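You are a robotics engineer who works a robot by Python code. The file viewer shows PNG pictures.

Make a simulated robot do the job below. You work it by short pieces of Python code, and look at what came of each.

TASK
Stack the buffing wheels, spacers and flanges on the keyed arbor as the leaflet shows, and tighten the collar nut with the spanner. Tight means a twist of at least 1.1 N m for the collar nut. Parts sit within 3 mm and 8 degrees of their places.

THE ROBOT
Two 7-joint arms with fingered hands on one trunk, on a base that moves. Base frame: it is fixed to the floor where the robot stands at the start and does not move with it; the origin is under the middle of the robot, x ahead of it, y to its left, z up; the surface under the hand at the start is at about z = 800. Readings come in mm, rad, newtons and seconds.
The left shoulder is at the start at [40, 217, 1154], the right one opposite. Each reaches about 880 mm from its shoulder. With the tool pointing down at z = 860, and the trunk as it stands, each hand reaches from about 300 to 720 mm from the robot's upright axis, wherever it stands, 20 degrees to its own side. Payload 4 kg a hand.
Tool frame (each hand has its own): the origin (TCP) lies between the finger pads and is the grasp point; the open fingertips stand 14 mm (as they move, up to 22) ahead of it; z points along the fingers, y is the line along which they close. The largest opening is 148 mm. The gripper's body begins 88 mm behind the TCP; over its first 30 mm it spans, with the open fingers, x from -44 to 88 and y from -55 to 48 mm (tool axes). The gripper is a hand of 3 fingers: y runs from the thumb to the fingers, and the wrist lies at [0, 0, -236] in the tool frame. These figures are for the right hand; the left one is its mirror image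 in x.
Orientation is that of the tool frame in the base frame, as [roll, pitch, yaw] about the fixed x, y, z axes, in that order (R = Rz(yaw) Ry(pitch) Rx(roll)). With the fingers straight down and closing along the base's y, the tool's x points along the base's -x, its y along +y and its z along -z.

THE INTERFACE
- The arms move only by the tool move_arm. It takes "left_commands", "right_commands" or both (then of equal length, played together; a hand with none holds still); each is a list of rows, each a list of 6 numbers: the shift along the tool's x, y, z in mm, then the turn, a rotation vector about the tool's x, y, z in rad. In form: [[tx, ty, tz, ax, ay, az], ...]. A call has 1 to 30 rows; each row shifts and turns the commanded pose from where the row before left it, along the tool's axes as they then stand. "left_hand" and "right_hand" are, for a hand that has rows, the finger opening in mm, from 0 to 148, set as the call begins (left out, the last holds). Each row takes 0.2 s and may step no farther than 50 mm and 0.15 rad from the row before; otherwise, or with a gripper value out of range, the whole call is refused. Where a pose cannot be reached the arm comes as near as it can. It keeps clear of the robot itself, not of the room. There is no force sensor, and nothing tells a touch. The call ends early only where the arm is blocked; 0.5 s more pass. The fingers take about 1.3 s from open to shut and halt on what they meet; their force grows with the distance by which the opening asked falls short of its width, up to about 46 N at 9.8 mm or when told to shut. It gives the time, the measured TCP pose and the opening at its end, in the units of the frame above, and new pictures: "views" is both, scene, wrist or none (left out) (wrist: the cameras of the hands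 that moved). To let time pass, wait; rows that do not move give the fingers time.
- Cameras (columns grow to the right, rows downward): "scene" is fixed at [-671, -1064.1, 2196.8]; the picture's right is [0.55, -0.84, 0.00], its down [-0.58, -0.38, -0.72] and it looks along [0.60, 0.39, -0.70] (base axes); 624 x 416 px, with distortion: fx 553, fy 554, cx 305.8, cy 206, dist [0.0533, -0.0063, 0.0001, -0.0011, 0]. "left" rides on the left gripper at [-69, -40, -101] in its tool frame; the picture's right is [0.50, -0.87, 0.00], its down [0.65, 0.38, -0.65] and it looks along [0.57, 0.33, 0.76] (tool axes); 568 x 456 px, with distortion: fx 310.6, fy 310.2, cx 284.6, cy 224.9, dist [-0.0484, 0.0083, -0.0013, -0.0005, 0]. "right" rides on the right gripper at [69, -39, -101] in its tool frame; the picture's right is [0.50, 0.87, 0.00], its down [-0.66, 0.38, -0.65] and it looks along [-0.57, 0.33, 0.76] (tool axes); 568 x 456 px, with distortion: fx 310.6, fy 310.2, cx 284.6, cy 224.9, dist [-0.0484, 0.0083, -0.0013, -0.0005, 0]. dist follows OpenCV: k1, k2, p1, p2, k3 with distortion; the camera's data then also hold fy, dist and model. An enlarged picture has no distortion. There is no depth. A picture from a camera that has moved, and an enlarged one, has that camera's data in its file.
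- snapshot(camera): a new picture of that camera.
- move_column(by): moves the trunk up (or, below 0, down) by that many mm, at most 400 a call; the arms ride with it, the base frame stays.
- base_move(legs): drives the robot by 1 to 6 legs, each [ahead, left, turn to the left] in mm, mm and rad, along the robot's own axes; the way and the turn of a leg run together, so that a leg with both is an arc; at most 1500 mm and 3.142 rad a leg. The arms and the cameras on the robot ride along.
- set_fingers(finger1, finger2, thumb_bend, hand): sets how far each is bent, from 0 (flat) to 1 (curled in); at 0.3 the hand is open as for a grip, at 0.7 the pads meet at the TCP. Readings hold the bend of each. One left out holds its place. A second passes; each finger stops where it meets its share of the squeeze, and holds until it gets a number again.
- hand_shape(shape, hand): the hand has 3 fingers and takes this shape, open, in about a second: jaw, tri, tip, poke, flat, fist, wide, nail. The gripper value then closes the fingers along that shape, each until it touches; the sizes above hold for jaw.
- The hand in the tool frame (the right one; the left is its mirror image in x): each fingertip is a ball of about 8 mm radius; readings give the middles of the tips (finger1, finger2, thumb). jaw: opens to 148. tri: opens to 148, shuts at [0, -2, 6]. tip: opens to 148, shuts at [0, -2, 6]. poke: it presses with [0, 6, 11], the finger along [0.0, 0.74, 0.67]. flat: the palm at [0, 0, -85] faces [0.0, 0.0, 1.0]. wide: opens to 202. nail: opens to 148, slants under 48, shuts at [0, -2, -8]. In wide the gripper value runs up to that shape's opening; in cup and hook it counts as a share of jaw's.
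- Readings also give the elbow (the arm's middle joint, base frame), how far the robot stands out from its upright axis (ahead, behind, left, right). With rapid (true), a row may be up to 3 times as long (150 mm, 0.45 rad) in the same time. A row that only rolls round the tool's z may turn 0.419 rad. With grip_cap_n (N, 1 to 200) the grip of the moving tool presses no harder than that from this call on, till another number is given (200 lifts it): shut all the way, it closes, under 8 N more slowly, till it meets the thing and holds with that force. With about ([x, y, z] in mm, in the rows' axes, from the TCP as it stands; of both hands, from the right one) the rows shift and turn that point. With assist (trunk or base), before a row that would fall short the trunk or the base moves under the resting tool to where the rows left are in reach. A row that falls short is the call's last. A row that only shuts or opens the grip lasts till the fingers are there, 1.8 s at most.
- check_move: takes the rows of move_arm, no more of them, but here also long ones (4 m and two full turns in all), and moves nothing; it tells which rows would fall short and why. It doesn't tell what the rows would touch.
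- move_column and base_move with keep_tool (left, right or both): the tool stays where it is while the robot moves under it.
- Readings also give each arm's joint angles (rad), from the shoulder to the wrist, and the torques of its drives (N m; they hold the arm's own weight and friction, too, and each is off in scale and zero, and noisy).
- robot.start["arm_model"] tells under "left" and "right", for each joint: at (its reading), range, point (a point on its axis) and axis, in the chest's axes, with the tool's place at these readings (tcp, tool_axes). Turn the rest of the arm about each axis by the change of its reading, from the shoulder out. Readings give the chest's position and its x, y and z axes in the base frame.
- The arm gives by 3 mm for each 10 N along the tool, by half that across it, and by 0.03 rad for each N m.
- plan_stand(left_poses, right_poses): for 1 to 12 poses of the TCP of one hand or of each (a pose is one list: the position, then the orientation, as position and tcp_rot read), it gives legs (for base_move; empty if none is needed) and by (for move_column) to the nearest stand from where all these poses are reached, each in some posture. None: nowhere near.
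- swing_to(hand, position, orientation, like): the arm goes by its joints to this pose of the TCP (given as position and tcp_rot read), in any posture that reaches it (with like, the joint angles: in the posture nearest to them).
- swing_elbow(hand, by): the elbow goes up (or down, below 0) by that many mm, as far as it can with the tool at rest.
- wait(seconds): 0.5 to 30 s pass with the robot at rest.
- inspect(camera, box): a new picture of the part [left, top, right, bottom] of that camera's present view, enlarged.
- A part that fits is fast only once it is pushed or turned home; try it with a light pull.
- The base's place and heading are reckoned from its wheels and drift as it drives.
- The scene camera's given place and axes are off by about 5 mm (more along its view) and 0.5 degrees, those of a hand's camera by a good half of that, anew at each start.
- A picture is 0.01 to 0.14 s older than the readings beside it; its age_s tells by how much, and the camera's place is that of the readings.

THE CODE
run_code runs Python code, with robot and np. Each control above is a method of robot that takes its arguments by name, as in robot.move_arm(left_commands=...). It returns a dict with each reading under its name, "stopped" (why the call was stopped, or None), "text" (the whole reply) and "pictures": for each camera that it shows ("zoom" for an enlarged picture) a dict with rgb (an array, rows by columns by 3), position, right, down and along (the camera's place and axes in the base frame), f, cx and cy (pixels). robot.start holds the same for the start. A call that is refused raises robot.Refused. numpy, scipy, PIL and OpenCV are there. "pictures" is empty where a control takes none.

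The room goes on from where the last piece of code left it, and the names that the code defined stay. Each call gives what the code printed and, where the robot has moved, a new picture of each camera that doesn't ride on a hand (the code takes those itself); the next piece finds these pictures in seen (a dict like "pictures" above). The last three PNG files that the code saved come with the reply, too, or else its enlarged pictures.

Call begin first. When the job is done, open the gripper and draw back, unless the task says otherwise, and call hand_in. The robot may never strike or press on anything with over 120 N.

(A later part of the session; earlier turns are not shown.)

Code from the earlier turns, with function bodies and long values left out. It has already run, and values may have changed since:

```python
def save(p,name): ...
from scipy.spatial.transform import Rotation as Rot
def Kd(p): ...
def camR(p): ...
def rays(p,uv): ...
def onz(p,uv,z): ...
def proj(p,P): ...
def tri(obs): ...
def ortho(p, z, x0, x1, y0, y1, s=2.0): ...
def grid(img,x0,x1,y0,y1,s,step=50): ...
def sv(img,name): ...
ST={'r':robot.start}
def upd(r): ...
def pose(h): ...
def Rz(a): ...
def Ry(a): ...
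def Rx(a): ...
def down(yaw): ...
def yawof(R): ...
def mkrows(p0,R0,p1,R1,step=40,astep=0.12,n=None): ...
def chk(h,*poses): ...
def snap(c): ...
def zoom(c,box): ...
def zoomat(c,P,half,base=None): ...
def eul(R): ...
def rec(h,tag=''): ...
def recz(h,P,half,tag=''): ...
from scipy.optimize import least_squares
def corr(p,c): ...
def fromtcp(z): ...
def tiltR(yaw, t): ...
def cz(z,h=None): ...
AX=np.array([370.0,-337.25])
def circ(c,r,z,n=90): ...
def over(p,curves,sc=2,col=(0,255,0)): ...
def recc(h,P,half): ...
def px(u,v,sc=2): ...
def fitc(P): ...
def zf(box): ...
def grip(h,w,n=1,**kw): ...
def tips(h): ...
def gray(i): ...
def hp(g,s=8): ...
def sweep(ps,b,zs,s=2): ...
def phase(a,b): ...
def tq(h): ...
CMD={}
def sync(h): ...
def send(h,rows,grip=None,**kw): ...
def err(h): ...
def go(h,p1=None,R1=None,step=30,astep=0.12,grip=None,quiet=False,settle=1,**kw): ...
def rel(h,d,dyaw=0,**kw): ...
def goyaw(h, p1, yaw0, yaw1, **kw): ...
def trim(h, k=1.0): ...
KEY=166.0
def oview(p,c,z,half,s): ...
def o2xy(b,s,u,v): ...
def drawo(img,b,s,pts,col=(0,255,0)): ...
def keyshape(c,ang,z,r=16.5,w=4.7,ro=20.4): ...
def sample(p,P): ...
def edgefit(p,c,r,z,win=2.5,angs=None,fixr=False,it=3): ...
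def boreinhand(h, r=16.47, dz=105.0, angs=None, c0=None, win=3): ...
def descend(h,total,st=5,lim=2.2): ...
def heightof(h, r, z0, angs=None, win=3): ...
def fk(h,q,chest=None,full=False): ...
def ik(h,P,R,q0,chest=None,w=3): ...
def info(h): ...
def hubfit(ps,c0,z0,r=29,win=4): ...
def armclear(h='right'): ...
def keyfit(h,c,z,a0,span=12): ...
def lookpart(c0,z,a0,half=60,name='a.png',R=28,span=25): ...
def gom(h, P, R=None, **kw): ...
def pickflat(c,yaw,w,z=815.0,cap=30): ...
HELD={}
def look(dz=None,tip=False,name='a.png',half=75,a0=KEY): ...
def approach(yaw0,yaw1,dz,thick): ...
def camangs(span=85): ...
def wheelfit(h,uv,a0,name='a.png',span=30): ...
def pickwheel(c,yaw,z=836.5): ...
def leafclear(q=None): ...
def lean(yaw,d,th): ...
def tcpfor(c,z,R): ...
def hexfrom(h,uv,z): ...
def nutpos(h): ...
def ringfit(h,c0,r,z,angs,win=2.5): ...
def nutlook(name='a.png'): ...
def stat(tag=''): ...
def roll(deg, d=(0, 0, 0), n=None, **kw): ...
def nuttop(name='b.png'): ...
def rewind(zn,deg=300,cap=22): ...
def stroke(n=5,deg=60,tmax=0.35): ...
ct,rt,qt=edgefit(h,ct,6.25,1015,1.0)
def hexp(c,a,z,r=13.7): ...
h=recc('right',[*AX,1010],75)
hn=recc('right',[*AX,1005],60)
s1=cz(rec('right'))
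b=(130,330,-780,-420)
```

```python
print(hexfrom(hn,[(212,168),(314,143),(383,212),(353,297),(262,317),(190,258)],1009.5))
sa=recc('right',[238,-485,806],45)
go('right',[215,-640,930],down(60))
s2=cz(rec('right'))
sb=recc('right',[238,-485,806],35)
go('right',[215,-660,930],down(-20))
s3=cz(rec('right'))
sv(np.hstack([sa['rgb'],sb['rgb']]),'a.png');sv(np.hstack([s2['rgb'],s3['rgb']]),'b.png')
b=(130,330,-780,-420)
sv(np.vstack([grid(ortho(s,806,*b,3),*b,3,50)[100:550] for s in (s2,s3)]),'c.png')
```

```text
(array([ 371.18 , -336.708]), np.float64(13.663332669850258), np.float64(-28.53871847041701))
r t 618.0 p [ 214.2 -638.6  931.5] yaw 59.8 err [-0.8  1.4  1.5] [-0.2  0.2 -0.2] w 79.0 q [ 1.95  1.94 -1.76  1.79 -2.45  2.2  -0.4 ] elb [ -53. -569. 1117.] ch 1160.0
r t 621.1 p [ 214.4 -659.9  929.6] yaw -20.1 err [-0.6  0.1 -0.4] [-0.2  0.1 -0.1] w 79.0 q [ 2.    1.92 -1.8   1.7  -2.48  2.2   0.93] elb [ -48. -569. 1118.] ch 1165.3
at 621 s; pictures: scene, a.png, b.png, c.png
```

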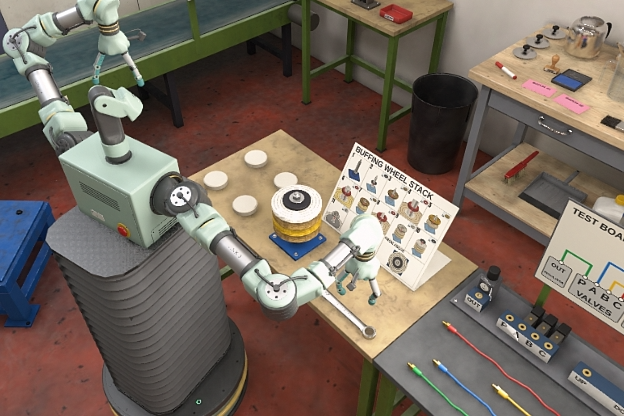

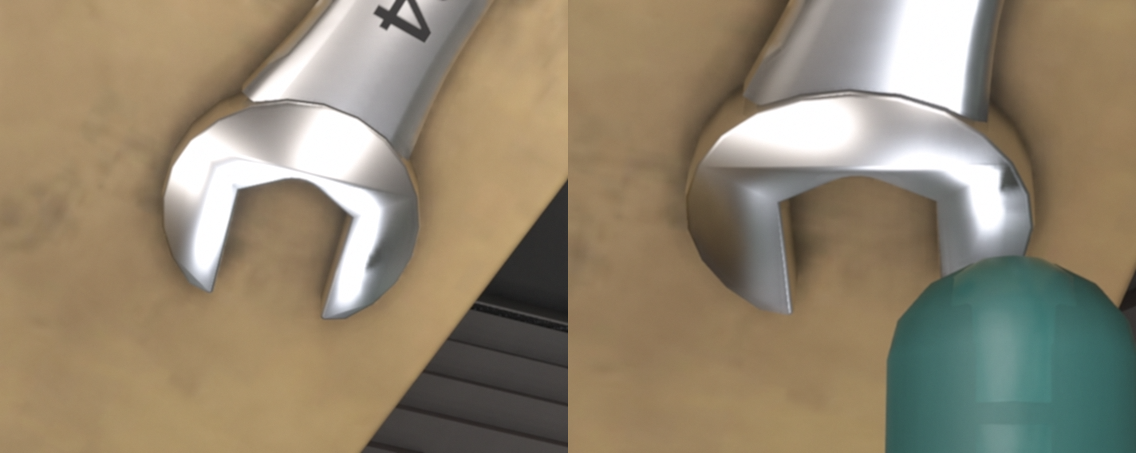

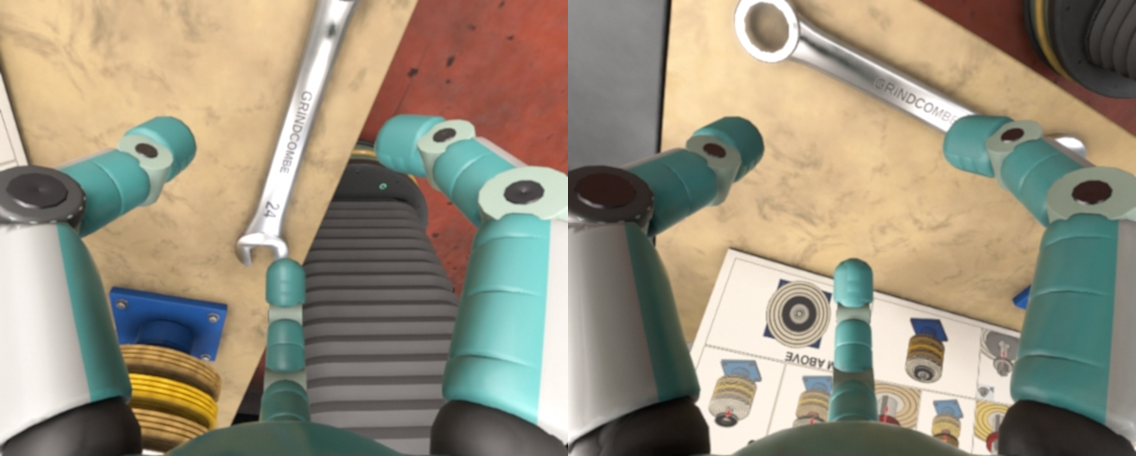

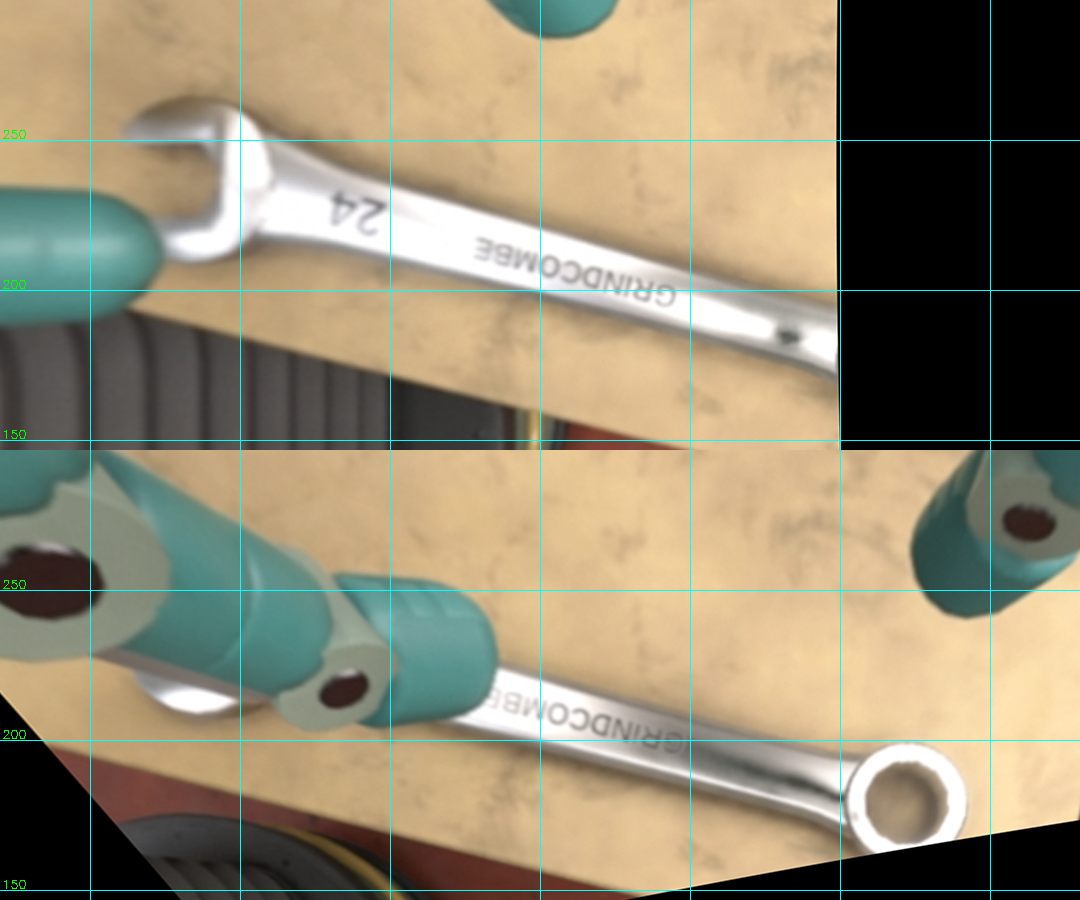

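```python
for a,b_ in [((211,291),(222,313)),((236,188),(211,203)),((355,217),(369,200)),((295,178),(293,176))]:
    print(tri([(sa,a),(sb,b_)]))
zs=np.arange(802,822,1.)
o=sweep([s1,s2,s3],(196,214,-640,-600),zs,s=4);print(zs[o.argmax()],o.round(2))
ims=[]
for s in (sa,sb):
    img,b=oview(s,[238,-485],810,35,8);ims.append(grid(img,*b,8,10))
sv(np.hstack(ims),'a.png')
z=recc('right',[190,-690,806],55);save(z,'b.png')
b=(130,330,-780,-420)
sv(np.vstack([grid(ortho(s,809,*b,3),*b,3,20)[150:520] for s in (s2,s3)]),'c.png')
```

```text
(array([ 248.581, -465.134,  810.224]), array([0.193, 0.193]))
(array([ 248.977, -490.966,  810.022]), array([0.528, 0.528]))
(array([ 223.627, -492.102,  810.739]), array([0.026, 0.026]))
(array([ 236.706, -494.883,  807.359]), array([1.287, 1.287]))
809.0 [-0.   -0.04 -0.03  0.01  0.08  0.16  0.22  0.23  0.21  0.15  0.09  0.02 -0.03 -0.08 -0.11 -0.13 -0.15 -0.15 -0.14 -0.12]
at 621 s; pictures: a.png, b.png, c.png
```

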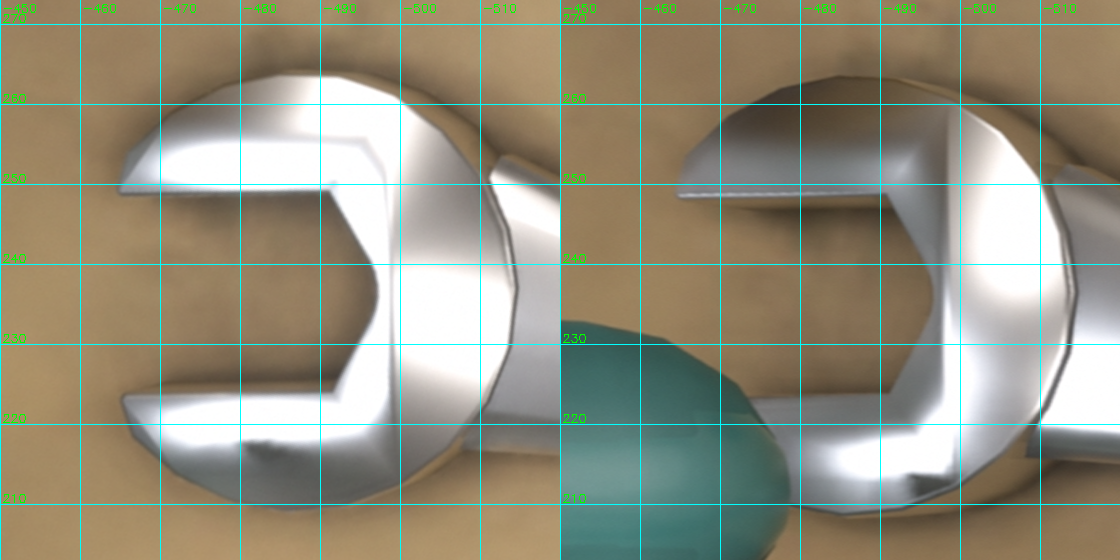

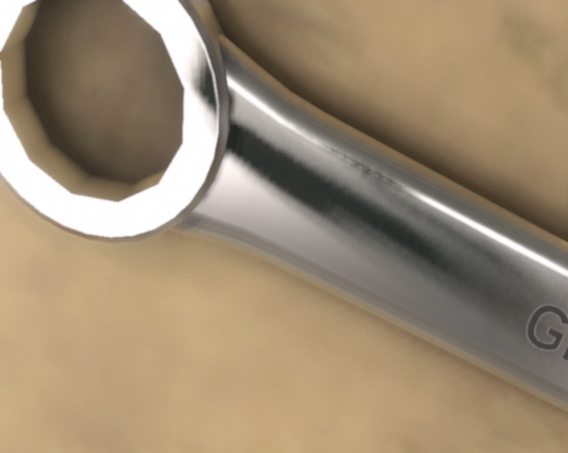

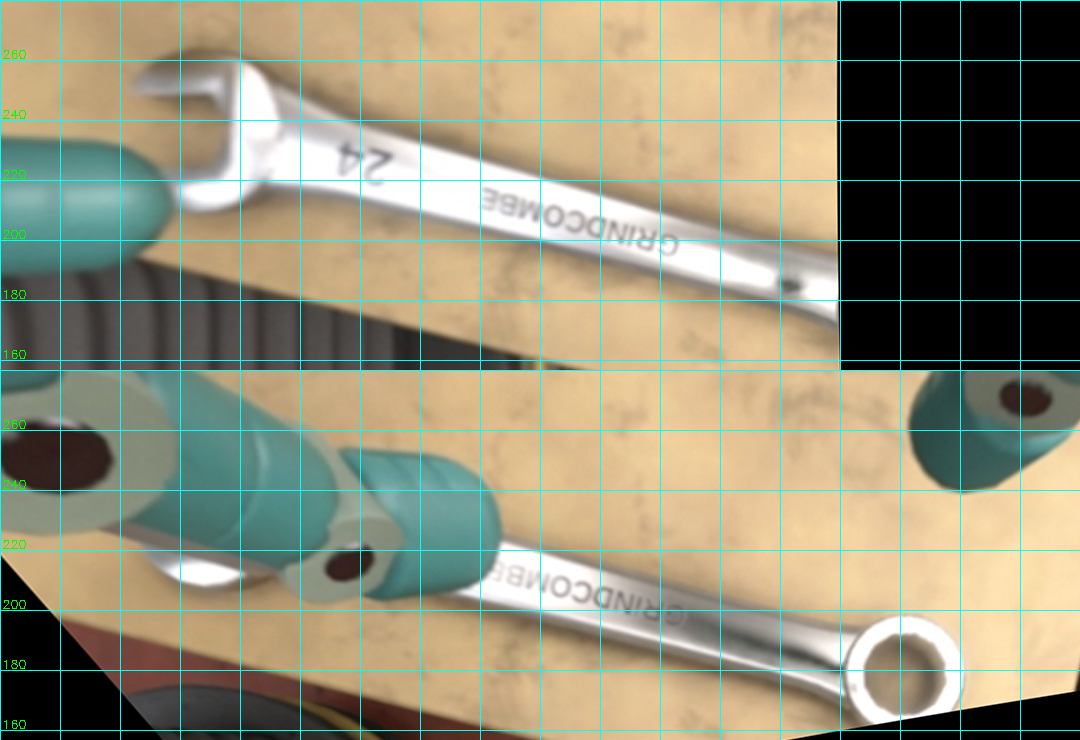

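```python
HD=75.7;u=np.array([np.cos(np.radians(HD)),np.sin(np.radians(HD))]);v=np.array([-u[1],u[0]])
SPM=np.array([208.3,-602.]);G=SPM+4*v;print(G)
chk('right',([*G,900],down(HD)),([*G,814],down(HD)))
go('right',[*G,900],down(HD),grip=70)
go('right',[*G,835],step=15);trim('right',.7)
go('right',[*G,820],step=5)
for i in range(5):
    rel('right',[0,0,-1.6],quiet=True);stat()
    if err('right')[0][2]>1.8 and CMD['right'][0][2]<816: break
p=cz(rec('right'));save(p,'a.png')
```

```text
[ 204.424 -601.012]
every row is in reach
right fingertips at the last pose, as now bent (base frame): [[171.0, -635.0, 810.0], [192.0, -555.0, 810.0], [251.0, -612.0, 810.0]]
r t 624.3 p [ 203.1 -599.5  901. ] yaw 75.7 err [-1.3  1.5  1. ] [ 0.1 -0.1 -0. ] w 70.6 q [ 1.75  1.98 -1.77  1.95 -2.26  1.9  -0.38] elb [ -78. -565. 1141.] ch 1168.6
r t 625.8 p [ 204.  -601.5  836.3] yaw 75.6 err [-0.4 -0.5  1.3] [ 0.1  0.  -0.1] w 70.6 q [ 1.82  1.97 -2.    1.91 -2.25  1.7  -0.29] elb [ -76. -563. 1122.] ch 1161.7
r t 626.9 p [ 203.6 -599.9  822.5] yaw 75.6 err [-0.8  1.1  2.5] [ 0.  0. -0.] w 70.6 q [ 1.83  1.97 -2.06  1.9  -2.24  1.64 -0.26] elb [ -68. -564. 1122.] ch 1161.7
 yaw 75.6 cmd [ 204.4 -601.   818.4] z 819.0 e [0.2 2.4 0.6] [ 0.  -0.1 -0. ] [ 0.65 -4.87  5.64  0.3   0.08 -0.19  0.06] q7 -0.258 w 70.6
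 yaw 75.6 cmd [ 204.4 -601.   816.8] z 817.1 e [-0.6 -0.4  0.3] [ 0.  -0.1 -0. ] [ 0.72 -4.84  5.73  0.62  0.07 -0.17  0.03] q7 -0.257 w 70.6
 yaw 75.6 cmd [ 204.4 -601.   815.2] z 816.8 e [0.5 0.9 1.6] [ 0.  -0.1 -0. ] [ 0.91 -4.84  5.72  0.4   0.05 -0.17  0.06] q7 -0.253 w 70.6
 yaw 75.6 cmd [ 204.4 -601.   813.6] z 814.5 e [0.5 2.1 0.9] [ 0.  -0.1 -0. ] [ 0.35 -5.04  5.68  0.64  0.05 -0.18  0.06] q7 -0.25 w 70.6
 yaw 75.6 cmd [ 204.4 -601.   812. ] z 814.5 e [0.5 2.2 2.5] [-0.1  0.  -0. ] [-0.98 -4.44  4.54  0.73 -0.06 -0.11  0.07] q7 -0.248 w 70.6
at 630 s; pictures: scene, a.png
```

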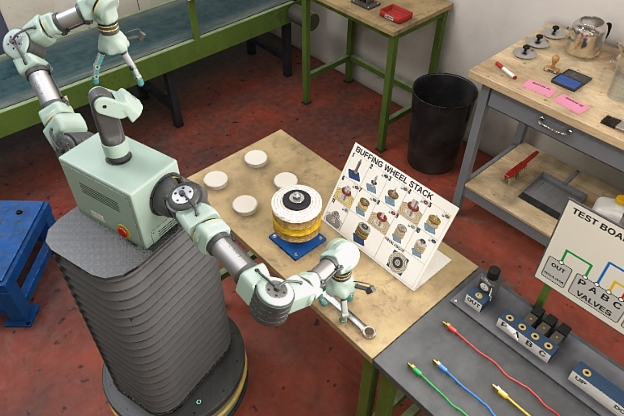

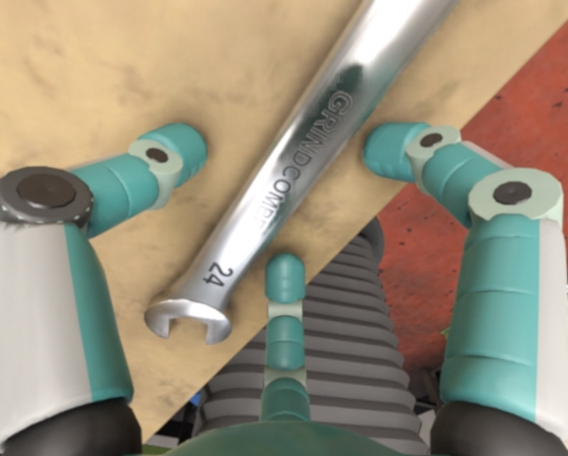

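```python
rel('right',[0,0,1.2],quiet=True)
grip('right',0,grip_cap_n=40);grip('right',0,2);print(np.array(ST['r']['right_fingertips']));stat()
g0=cz(rec('right'));save(g0,'a.png')
gz0=recc('right',[238,-485,808],40)
rel('right',[0,0,15],step=3);print(np.array(ST['r']['right_fingertips']));stat()
g1=cz(rec('right'));save(g1,'b.png')
save(zoom('scene',[295,255,415,355]),'c.png')
```

```text
[[  4.2   9.2   2.5]
 [-10.9   9.7   2.2]
 [ -0.2 -25.    6.4]]
 yaw 75.6 cmd [ 204.4 -601.   813.2] z 815.5 e [1.3 0.6 2.3] [-0.4  0.1 -0.1] [ 0.05 -4.03  5.17  0.99  0.44 -0.02  0.04] q7 -0.244 w 28.2
r t 635.0 p [ 203.3 -600.1  829.3] yaw 75.5 err [-1.1  0.9  1.1] [-0.2  0.1 -0.1] w 26.2 q [ 1.82  1.97 -2.02  1.92 -2.24  1.68 -0.27] elb [ -67. -565. 1120.] ch 1160.2
[[  3.9   6.9   2.9]
 [ -6.    7.8  -0.1]
 [  0.2 -19.5   4. ]]
 yaw 75.6 cmd [ 204.4 -601.   828.2] z 829.3 e [-1.1  0.9  1.1] [-0.2  0.1 -0.1] [ 0.21 -5.03  7.1   0.93  0.03  0.01 -0.02] q7 -0.274 w 26.2
at 635 s; pictures: scene, a.png, b.png, c.png
```

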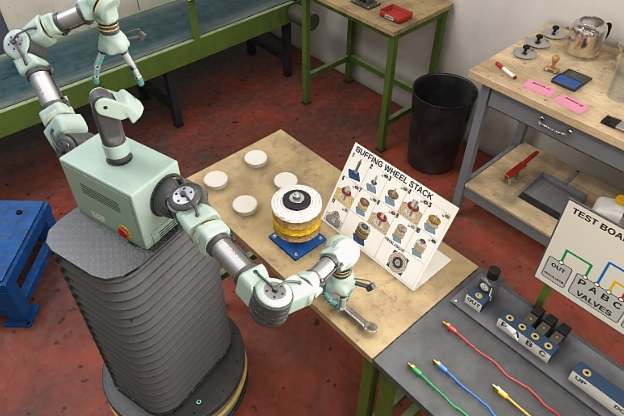

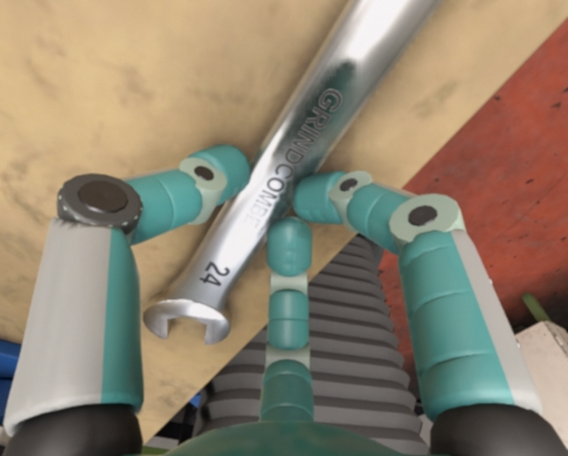

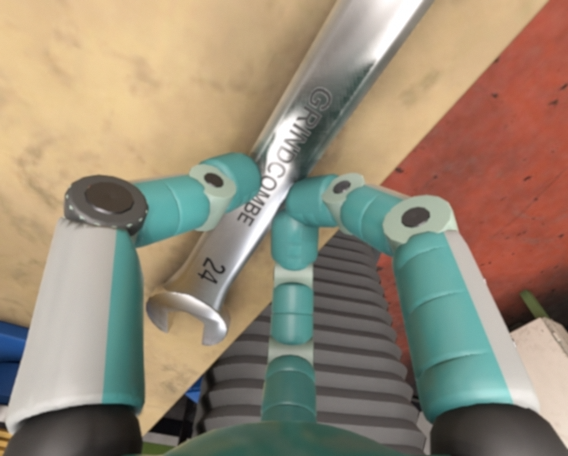

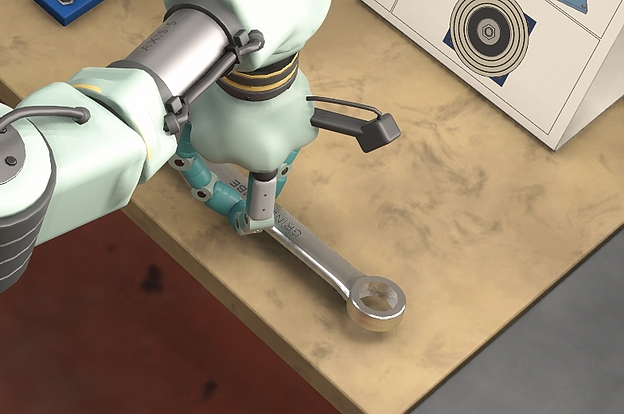

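```python
rel('right',[0,0,-11],step=3);stat()
grip('right',70,2);sync('right')
rel('right',[0,0,40],step=10)
p=cz(rec('right'));save(p,'a.png')
b=(150,290,-740,-440)
sv(np.vstack([grid(ortho(s,809,*b,4),*b,4,20) for s in (s2,p)]),'b.png')
r=upd(robot.set_fingers(finger1=0.5,finger2=0.5,thumb_bend=0.55,hand='right'));print(np.array(r['right_fingertips']),r['right_bend'])
```

```text
r t 636.2 p [ 204.6 -599.2  818.8] yaw 75.5 err [0.2 1.8 1.6] [-0.1 -0.3 -0.1] w 26.2 q [ 1.83  1.97 -2.05  1.9  -2.24  1.63 -0.26] elb [ -68. -566. 1118.] ch 1159.5
 yaw 75.6 cmd [ 204.4 -601.   817.2] z 818.8 e [0.2 1.8 1.6] [-0.1 -0.3 -0.1] [ 0.12 -3.62  4.54  0.98  0.23  0.13  0.04] q7 -0.262 w 26.2
r t 638.6 p [ 204.2 -599.7  858.1] yaw 75.6 err [ 0.6 -1.2 -0.3] [0. 0. 0.] w 70.2 q [ 1.78  1.98 -1.9   1.94 -2.25  1.78 -0.32] elb [ -72. -565. 1127.] ch 1160.0
[[ 39.1  21.7   6.3]
 [-38.3  21.5   5.3]
 [  0.2 -35.8   5.5]] [0.5, 0.5, 0.55]
at 640 s; pictures: scene, a.png, b.png
```

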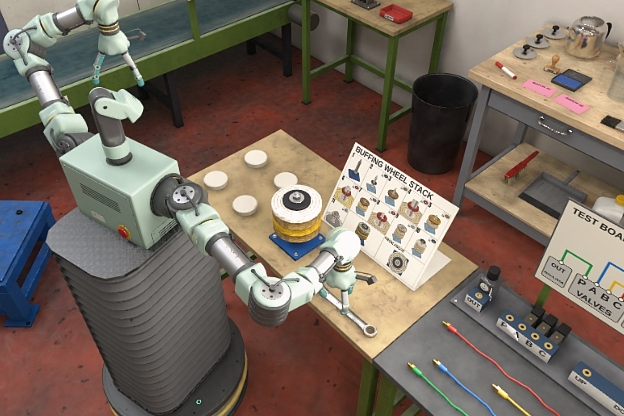

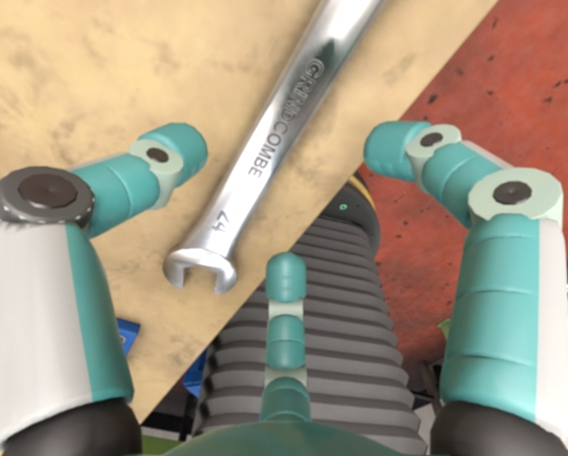

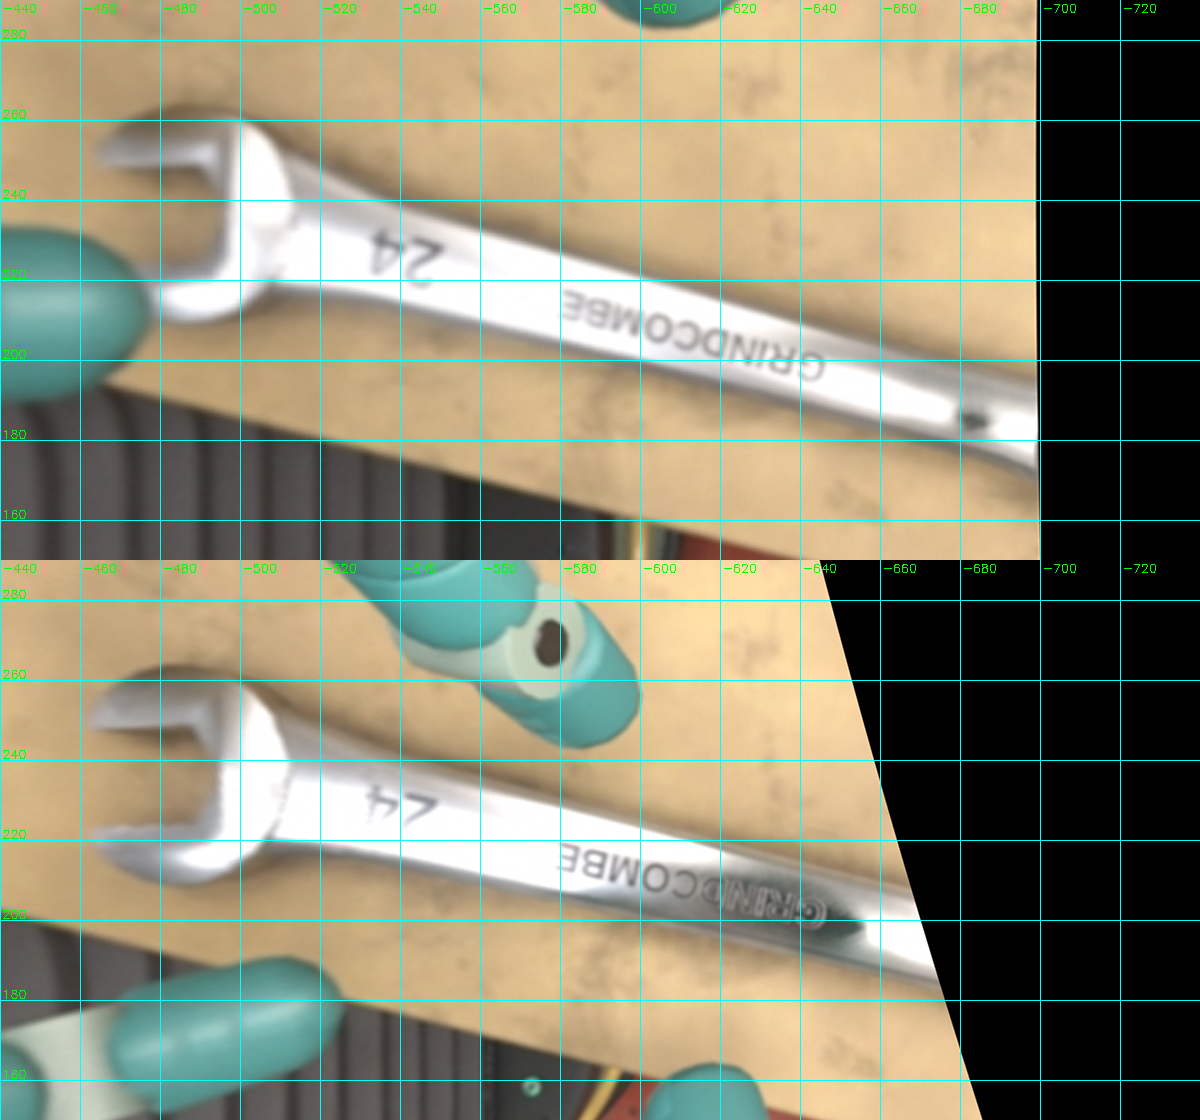

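```python
HD=77.0;u=np.array([np.cos(np.radians(HD)),np.sin(np.radians(HD))]);v=np.array([-u[1],u[0]])
SPM=np.array([211.2,-601.]);G=SPM+3*v
def fing(a=None,b=None,t=None):
    k={n:x for n,x in (('finger1',a),('finger2',b),('thumb_bend',t)) if x is not None}
    r=upd(robot.set_fingers(hand='right',**k));print(np.array(r['right_fingertips']).tolist(),r['right_bend'])
fing(t=0.5)
go('right',[*G,835],down(HD),step=10,grip_cap_n=30);trim('right',.7)
go('right',[*G,820],step=5)
for i in range(6):
    rel('right',[0,0,-1.5],quiet=True);stat()
    if pose('right')[0][2]<815.2 and CMD['right'][0][2]<814.5: break
rel('right',[*(-4*v),0],step=2);print(np.array(ST['r']['right_fingertips']).tolist())
fing(t=0.75);stat()
g0=cz(rec('right'));save(g0,'a.png')
```

```text
[[39.1, 21.7, 6.3], [-38.3, 21.5, 5.3], [0.2, -45.0, 6.3]] [0.5, 0.5, 0.5]
r t 641.6 p [ 208.1 -602.1  834.6] yaw 76.6 err [-0.2 -1.8 -0.4] [ 0.   0.  -0.4] w 62.5 q [ 1.76  1.95 -1.94  1.91 -2.22  1.7  -0.3 ] elb [ -65. -566. 1119.] ch 1149.9
r t 642.5 p [ 207.9 -600.4  819.6] yaw 76.6 err [-0.4 -0.1 -0.4] [ 0.   0.  -0.1] w 62.5 q [ 1.77  1.95 -2.    1.91 -2.22  1.64 -0.27] elb [ -66. -567. 1117.] ch 1149.9
 yaw 76.7 cmd [ 208.3 -600.3  818.5] z 817.2 e [-0.8  1.3 -1.3] [-0.  -0.1 -0.1] [ 1.   -3.89  5.79  0.62  0.03 -0.16  0.06] q7 -0.269 w 62.5
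 yaw 76.7 cmd [ 208.3 -600.3  817. ] z 816.0 e [ 0.1 -0.3 -1. ] [ 0.   0.1 -0. ] [ 1.   -3.9   5.89  0.52  0.07 -0.17  0.08] q7 -0.265 w 62.5
 yaw 76.7 cmd [ 208.3 -600.3  815.5] z 815.0 e [ 1.  -0.3 -0.5] [ 0.   0.1 -0.1] [ 0.71 -3.86  5.59  0.96  0.01 -0.15  0.08] q7 -0.264 w 62.5
 yaw 76.7 cmd [ 208.3 -600.3  814. ] z 814.4 e [0.2 1.5 0.4] [ 0.   0.  -0.1] [-0.39 -4.    5.16  0.41  0.06 -0.12  0.07] q7 -0.262 w 62.5
r t 646.3 p [ 212.4 -602.   813.5] yaw 76.8 err [ 0.2 -0.8 -0.5] [0.1 0.1 0. ] w 62.2 q [ 1.79  1.93 -2.02  1.88 -2.21  1.63 -0.27] elb [ -56. -569. 1115.] ch 1148.8
[[39.0, 22.4, 4.9], [-38.1, 19.4, 4.4], [0.2, -45.0, 6.3]]
[[38.7, 26.8, 6.0], [-38.8, 27.0, 6.2], [0.4, -5.6, 6.2]] [0.49, 0.49, 0.7]
 yaw 76.7 cmd [ 212.2 -601.2  814. ] z 816.2 e [ 3.8 -0.5  2.2] [-0.  -0.1 -0.1] [-1.35 -2.86  2.92  0.73  0.12 -0.06 -0.01] q7 -0.272 w 36.5
at 648 s; pictures: scene, a.png
```

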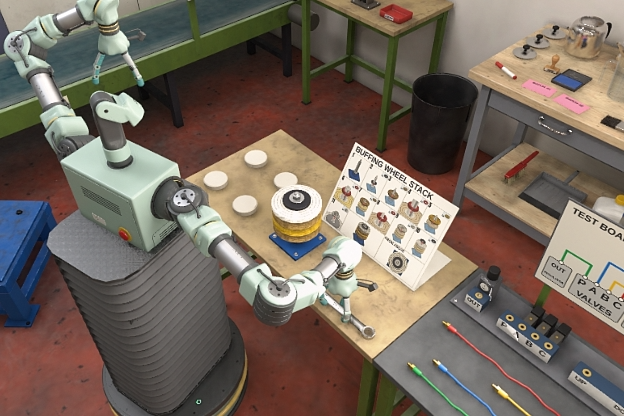

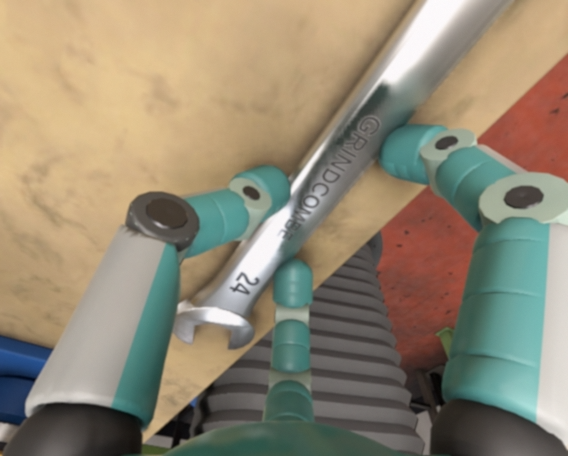

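```python
J0=recc('right',[238,-485,808],45)
rel('right',[0,0,15],step=3);print(np.array(ST['r']['right_fingertips']).tolist());stat()
g1=cz(rec('right'));save(g1,'b.png')
J1=recc('right',[238,-485,823],45)
sv(np.hstack([J0['rgb'],J1['rgb']]),'a.png')
save(zoom('scene',[295,255,415,355]),'c.png')
```

```text
r t 649.5 p [ 212.5 -600.4  828.8] yaw 76.6 err [ 0.3  0.8 -0.2] [ 0.   0.  -0.1] w 32.5 q [ 1.77  1.94 -1.96  1.91 -2.22  1.68 -0.28] elb [ -62. -566. 1119.] ch 1149.3
[[39.4, 24.4, 8.2], [-39.0, 24.4, 7.1], [-0.6, -3.1, 3.4]]
 yaw 76.7 cmd [ 212.2 -601.2  829. ] z 828.8 e [ 0.3  0.8 -0.2] [ 0.   0.  -0.1] [ 0.45 -4.18  7.07  0.75  0.08  0.06 -0.03] q7 -0.284 w 32.5
at 649 s; pictures: scene, b.png, a.png, c.png
```

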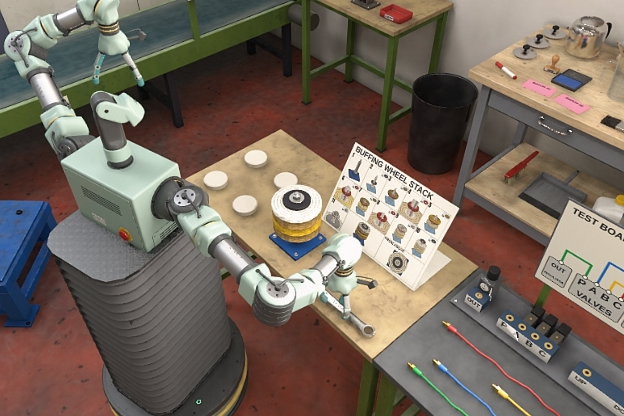

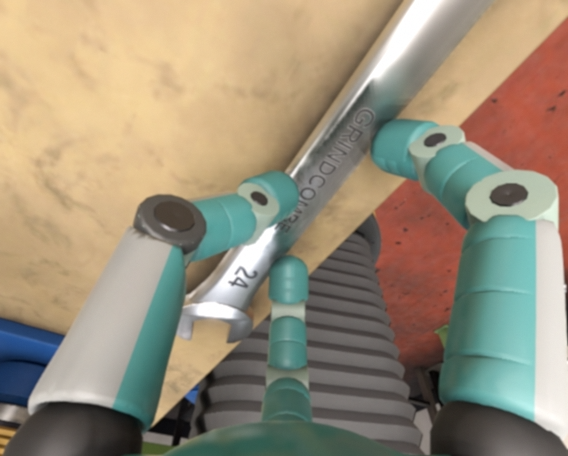

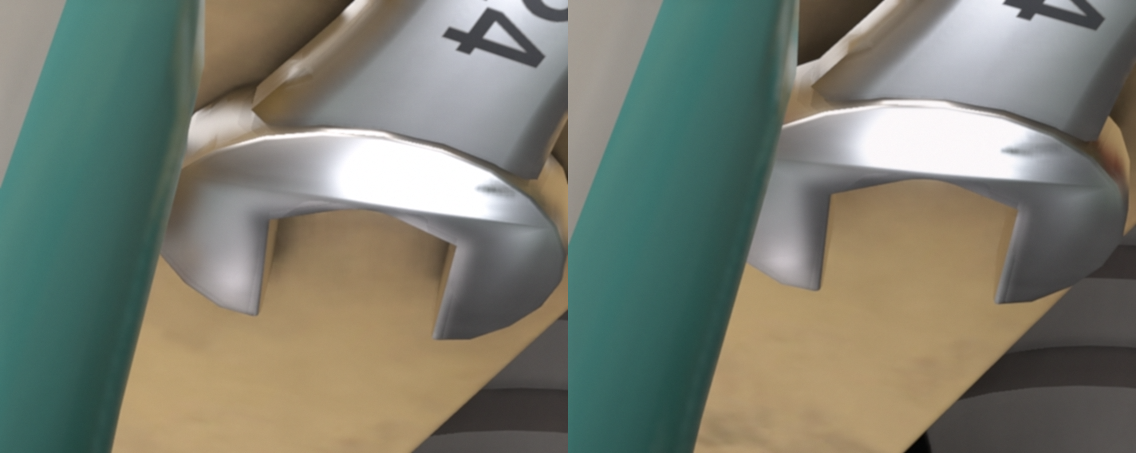

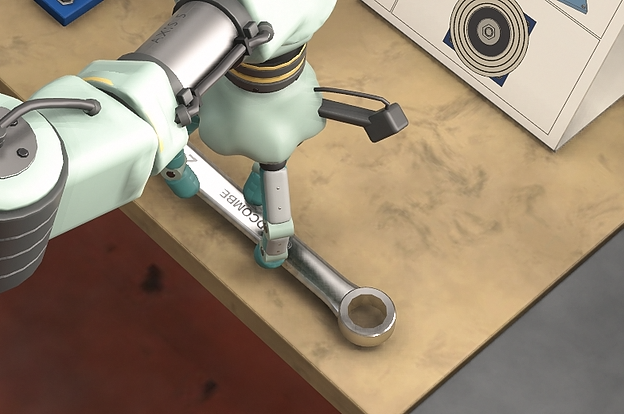

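```python
# jaw model: origin at the nut's place on the jaw's top face, x out of the mouth, y to the left, z up
JM=np.array([[-8.2,-12.6,0],[-8.2,12.6,0],[17.8,-12.6,0],[17.8,12.6,0]])
def jawfit(h,uv,c0,a0,prior=0.3):
    uv=np.array(uv,float)
    def f(x):
        R=Rz(x[3])@Ry(x[4])@Rx(x[5]); return np.r_[(proj(h,JM@R.T+x[:3])-uv).ravel(),x[4]*prior]
    s=least_squares(f,np.r_[c0,a0,0,0]);print('jaw at',s.x[:3].round(1),'yaw,pitch,roll',s.x[3:].round(1),'res',s.fun.round(1));return s.x
jawfit(sa,[(236,188),(355,217),(211,291),(323,319)],[236,-483,810],90)
jawfit(J0,[(270,218),(456,245),(257,315),(434,338)],[236,-483,810],90,1)
x=jawfit(J1,[(264,193),(451,205),(252,290),(429,303)],[236,-483,825],90,1)
upd(robot.wait(seconds=3));print(np.array(ST['r']['right_fingertips']).tolist())
J2=recc('right',x[:3],28);save(J2,'a.png')
```

```text
jaw at [ 237.1 -486.7  816.1] yaw,pitch,roll [91.4  0.4  1.6] res [ 0.3 -0.4 -0.4  0.4 -0.4  0.4  0.4 -0.4  0.1]
jaw at [ 226.7 -477.8  810.1] yaw,pitch,roll [93.  -0.5  0.6] res [-1.1  0.1  1.1 -0.1  1.2 -0.1 -1.3  0.1 -0.5]
jaw at [ 227.9 -477.1  820.2] yaw,pitch,roll [93.2 -1.  -3.8] res [-0.9 -0.9  0.8  1.2  0.9  1.  -0.8 -1.2 -1. ]
[[39.4, 24.4, 8.2], [-39.0, 24.4, 7.1], [-0.6, -3.1, 3.4]]
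at 652 s; pictures: scene, a.png
```

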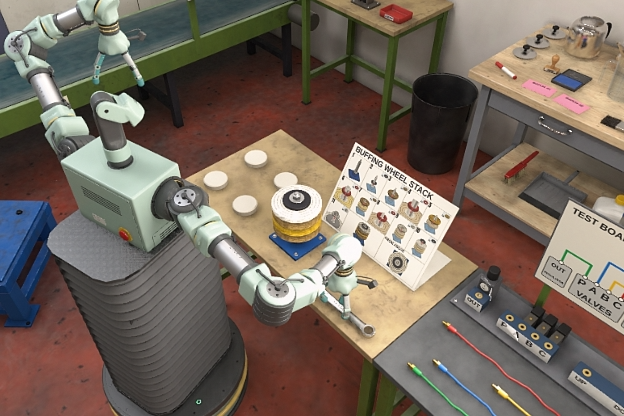

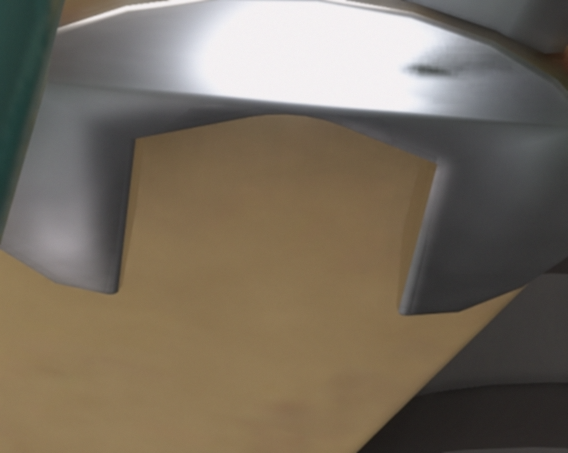

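```python
xj=jawfit(J2,[(135,138),(437,160),(118,293),(402,314)],x[:3],93,2)
def jawstore(h,xj):
    Rj=Rz(xj[3])@Ry(xj[4])@Rx(xj[5]);Rc=camR(h)
    HELD['jp']=Rc.T@(xj[:3]-h['position']);HELD['jR']=Rc.T@Rj
    p,R=CMD['right'];HELD['tp']=R.T@(xj[:3]-p);HELD['tR']=R.T@Rj
jawstore(J2,xj);print(HELD['tp'])
def handfor(P,yaw):
    R=Rz(yaw)@HELD['tR'].T; return np.array(P,float)-R@HELD['tp'],R
JA=91.5;ja=np.array([np.cos(np.radians(JA)),np.sin(np.radians(JA))])
NA=np.array([370.4,-337.4])
P1=handfor([*(NA-45*ja),1030],JA);print(P1)
rel('right',[0,0,40],step=10)
rel('right',[30,-10,160],step=20)
chk('right',P1,handfor([*NA,1007],JA),handfor([*NA,1007],JA-30),handfor([*NA,1007],JA-60))
go('right',*P1,step=20);print(np.array(ST['r']['right_fingertips']).tolist())
def jawlook(name='a.png',half=48,sc=2):
    b=snap('right');b=cz(b,'right');P=b['position']+camR(b)@HELD['jp']
    h=recc('right',(P+np.array([*NA,1008]))/2,half)
    P=h['position']+camR(h)@HELD['jp'];Rj=camR(h)@HELD['jR']
    print('jaw',P.round(1),Rot.from_matrix(Rj).as_euler('ZYX',degrees=True).round(1))
    sv(over(h,[(JM@Rj.T+P)[[2,0,1,3]],hexp(NA,JA,1009.5),circ(NA,6.25,1015),circ(NA,23.8,995)],sc=sc),name)
    return h,P,Rj
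h,P,Rj=jawlook(half=70)
save(zoom('scene',[270,170,350,250]),'b.png')
```

```text
jaw at [ 228.1 -477.   820.3] yaw,pitch,roll [93.3 -0.5 -3.3] res [-1.  -0.9  0.9  1.2  1.   0.9 -1.  -1.2 -1. ]
[-124.55    13.066    8.749]
(array([ 352.3  , -505.937, 1041.096]), array([[-0.26 , -0.964, -0.058],
       [-0.965,  0.261, -0.01 ],
       [ 0.025,  0.054, -0.998]]))
r t 653.8 p [ 211.9 -601.1  869.9] yaw 76.7 err [-0.3  0.1  0.9] [-0.1 -0.  -0. ] w 32.5 q [ 1.72  1.95 -1.79  1.93 -2.23  1.83 -0.36] elb [ -66. -564. 1126.] ch 1148.3
r t 656.1 p [ 241.6 -608.3 1029.1] yaw 76.6 err [-0.6  2.9  0.1] [ 0.  -0.1 -0.1] w 32.5 q [ 1.42  1.82 -1.07  1.79 -2.4   2.45 -0.72] elb [ -21. -577. 1172.] ch 1145.3
every row is in reach
right fingertips at the last pose, as now bent (base frame): [[210.0, -372.0, 1011.0], [285.0, -350.0, 1010.0], [255.0, -388.0, 1013.0]]
r t 658.5 p [ 352.  -505.9 1041.2] yaw 75.0 err [-0.3  0.   0.1] [-0.2 -0.3  0.1] w 32.5 q [ 1.41  1.43 -0.99  1.83 -2.7   2.79 -0.55] elb [ 117. -576. 1159.] ch 1158.3
[[39.4, 24.4, 8.2], [-39.0, 24.4, 7.1], [-0.6, -3.1, 3.4]]
jaw [ 369.9 -381.3 1028.2] [91.7  0.2 -0.2]
at 658 s; pictures: scene, a.png, b.png
```

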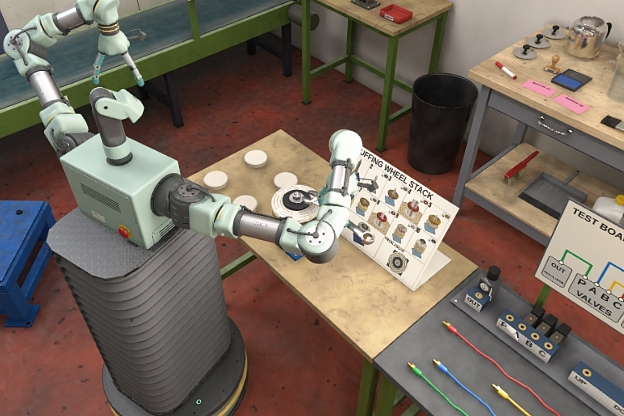

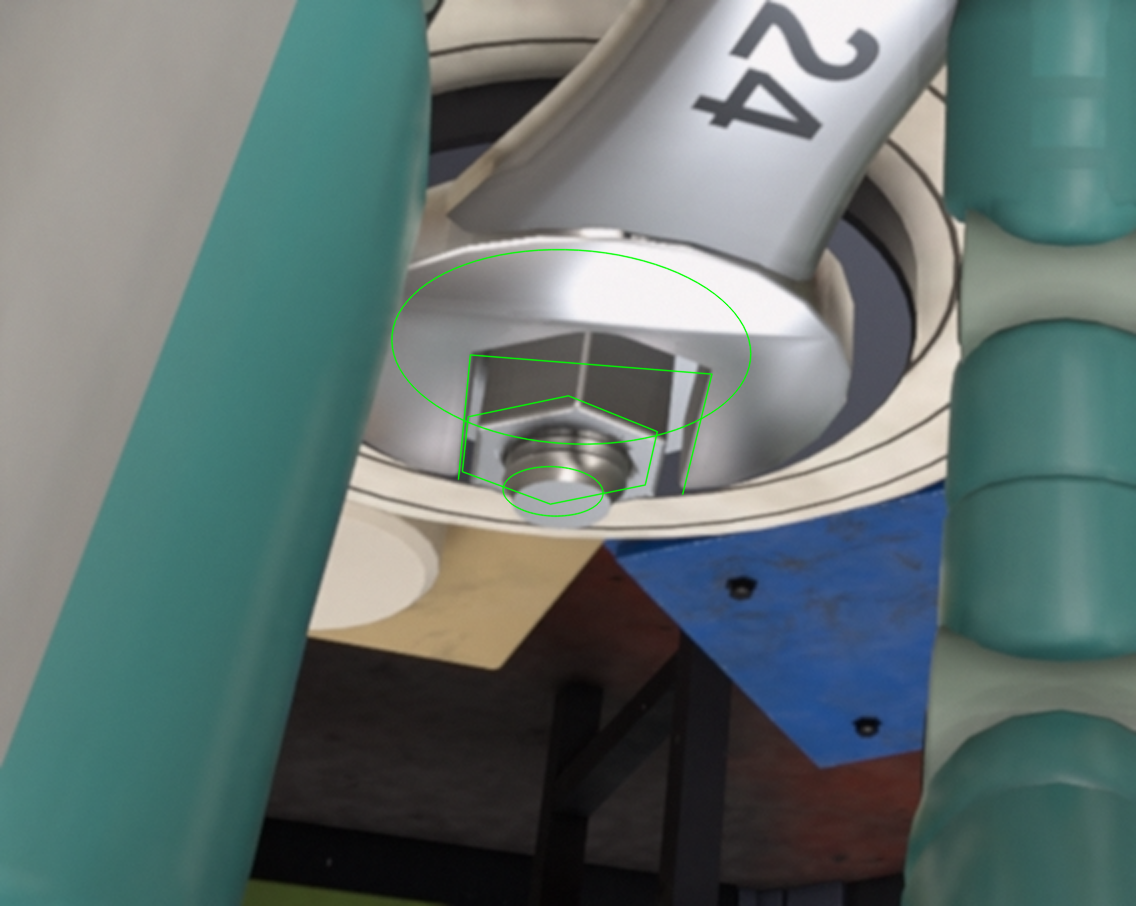

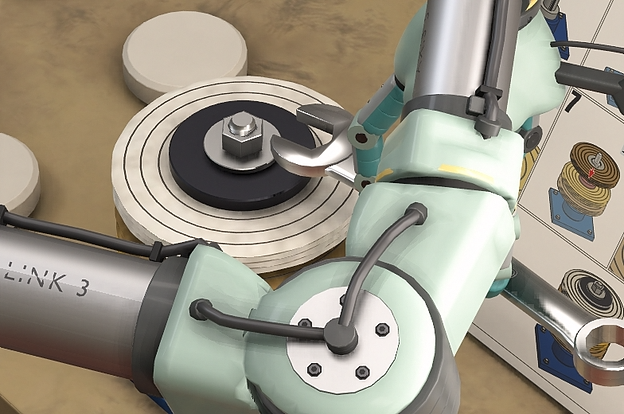

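```python
upd(robot.swing_elbow(hand='right',by=60));info('right')
go('right',*handfor([*(NA-42*ja+[0,0]),1009.5],JA),step=5)
h,P,Rj=jawlook(half=50)
save(zoom('scene',[275,180,335,230]),'b.png')
```

```text
r t 660.9 p [ 352.1 -505.  1041.5] yaw 75.0 err [-0.2  0.9  0.4] [-0.1  0.1  0.2] w 32.5 q [ 2.59  1.41 -2.34  1.82 -2.21  2.31 -0.21] elb [ 102. -572. 1217.] ch 1158.6
r t 662.3 p [ 353.3 -501.4 1018.9] yaw 75.1 err [ 1.1  1.5 -1.7] [-0.3 -0.1  0.2] w 32.5 q [ 2.42  1.44 -2.2   1.86 -2.22  2.26 -0.15] elb [ 100. -571. 1203.] ch 1163.3
jaw [ 371.  -379.2 1005.7] [91.8  0.3  0.1]
at 662 s; pictures: scene, a.png, b.png
```

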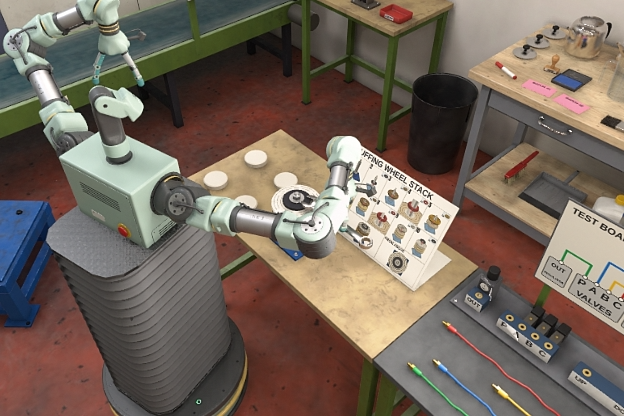

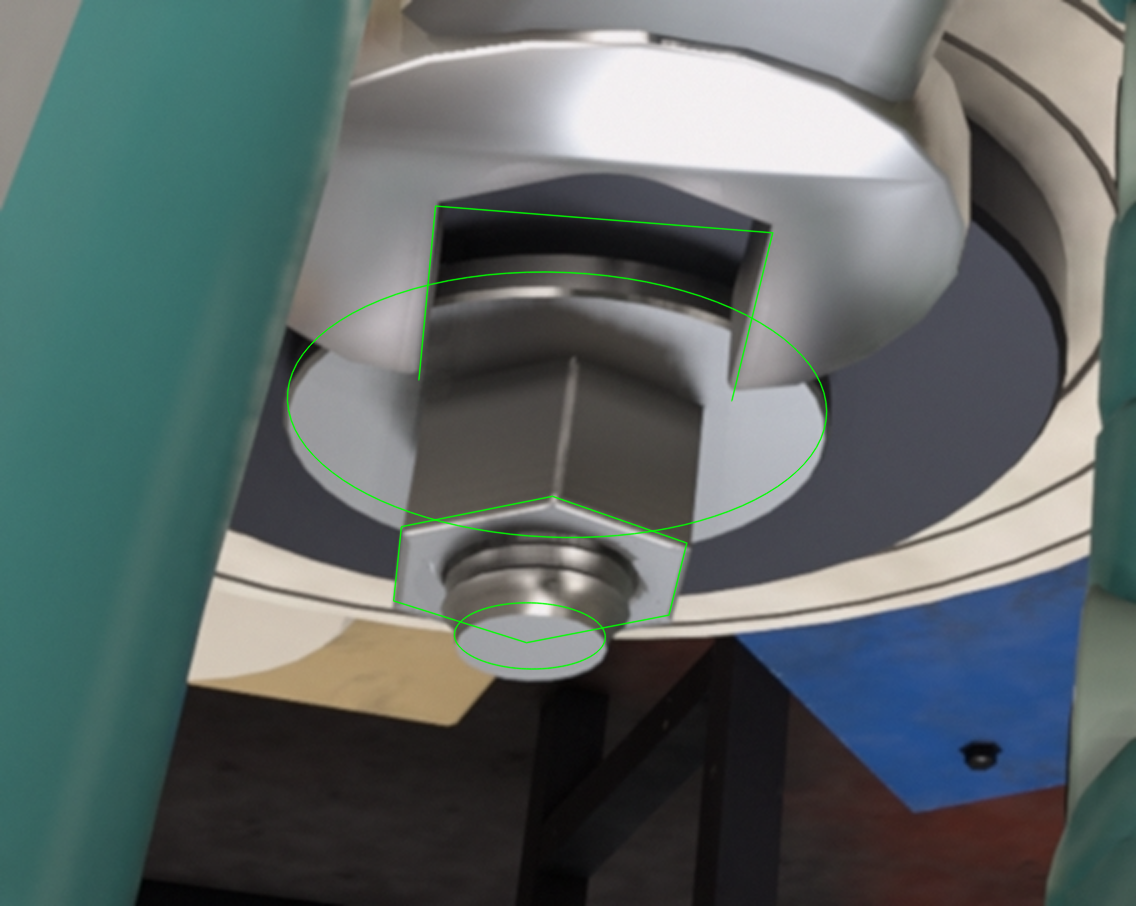

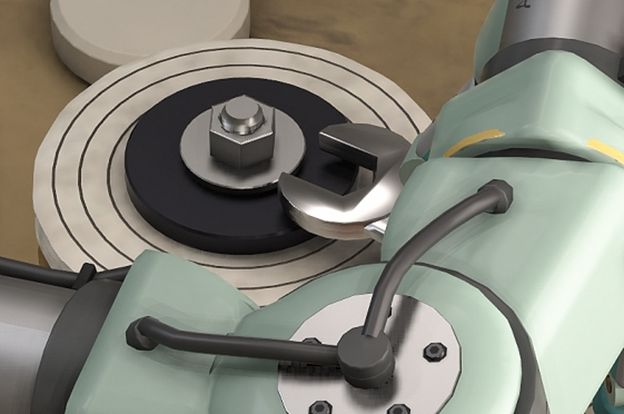

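```python
sz=zoom('scene',[275,180,335,230])
T=onz(h,px(531,648),1015.7);print('tip',T)
def shiftcam(p,uv,P):
    q=dict(p);d=rays(p,uv)[0];o=np.array(p['position'],float);w=P-o;q['position']=o+(w-d*(w@d));return q
szc=shiftcam(sz,(241,106),T)
print(tri([(szc,(319,131)),(h,px(418,373))]),tri([(szc,(279,176)),(h,px(733,386))]))
print('collar',tri([(szc,(243,146)),(h,px(558,420))]))
```

```text
tip [ 370.123 -336.737 1015.7  ]
(array([ 383.082, -363.503, 1006.363]), array([0.024, 0.024])) (array([ 357.354, -362.287, 1003.822]), array([0.825, 0.825]))
collar (array([ 370.358, -337.196,  995.342]), array([0.28, 0.28]))
at 662 s; pictures: 887_zoom.png
```

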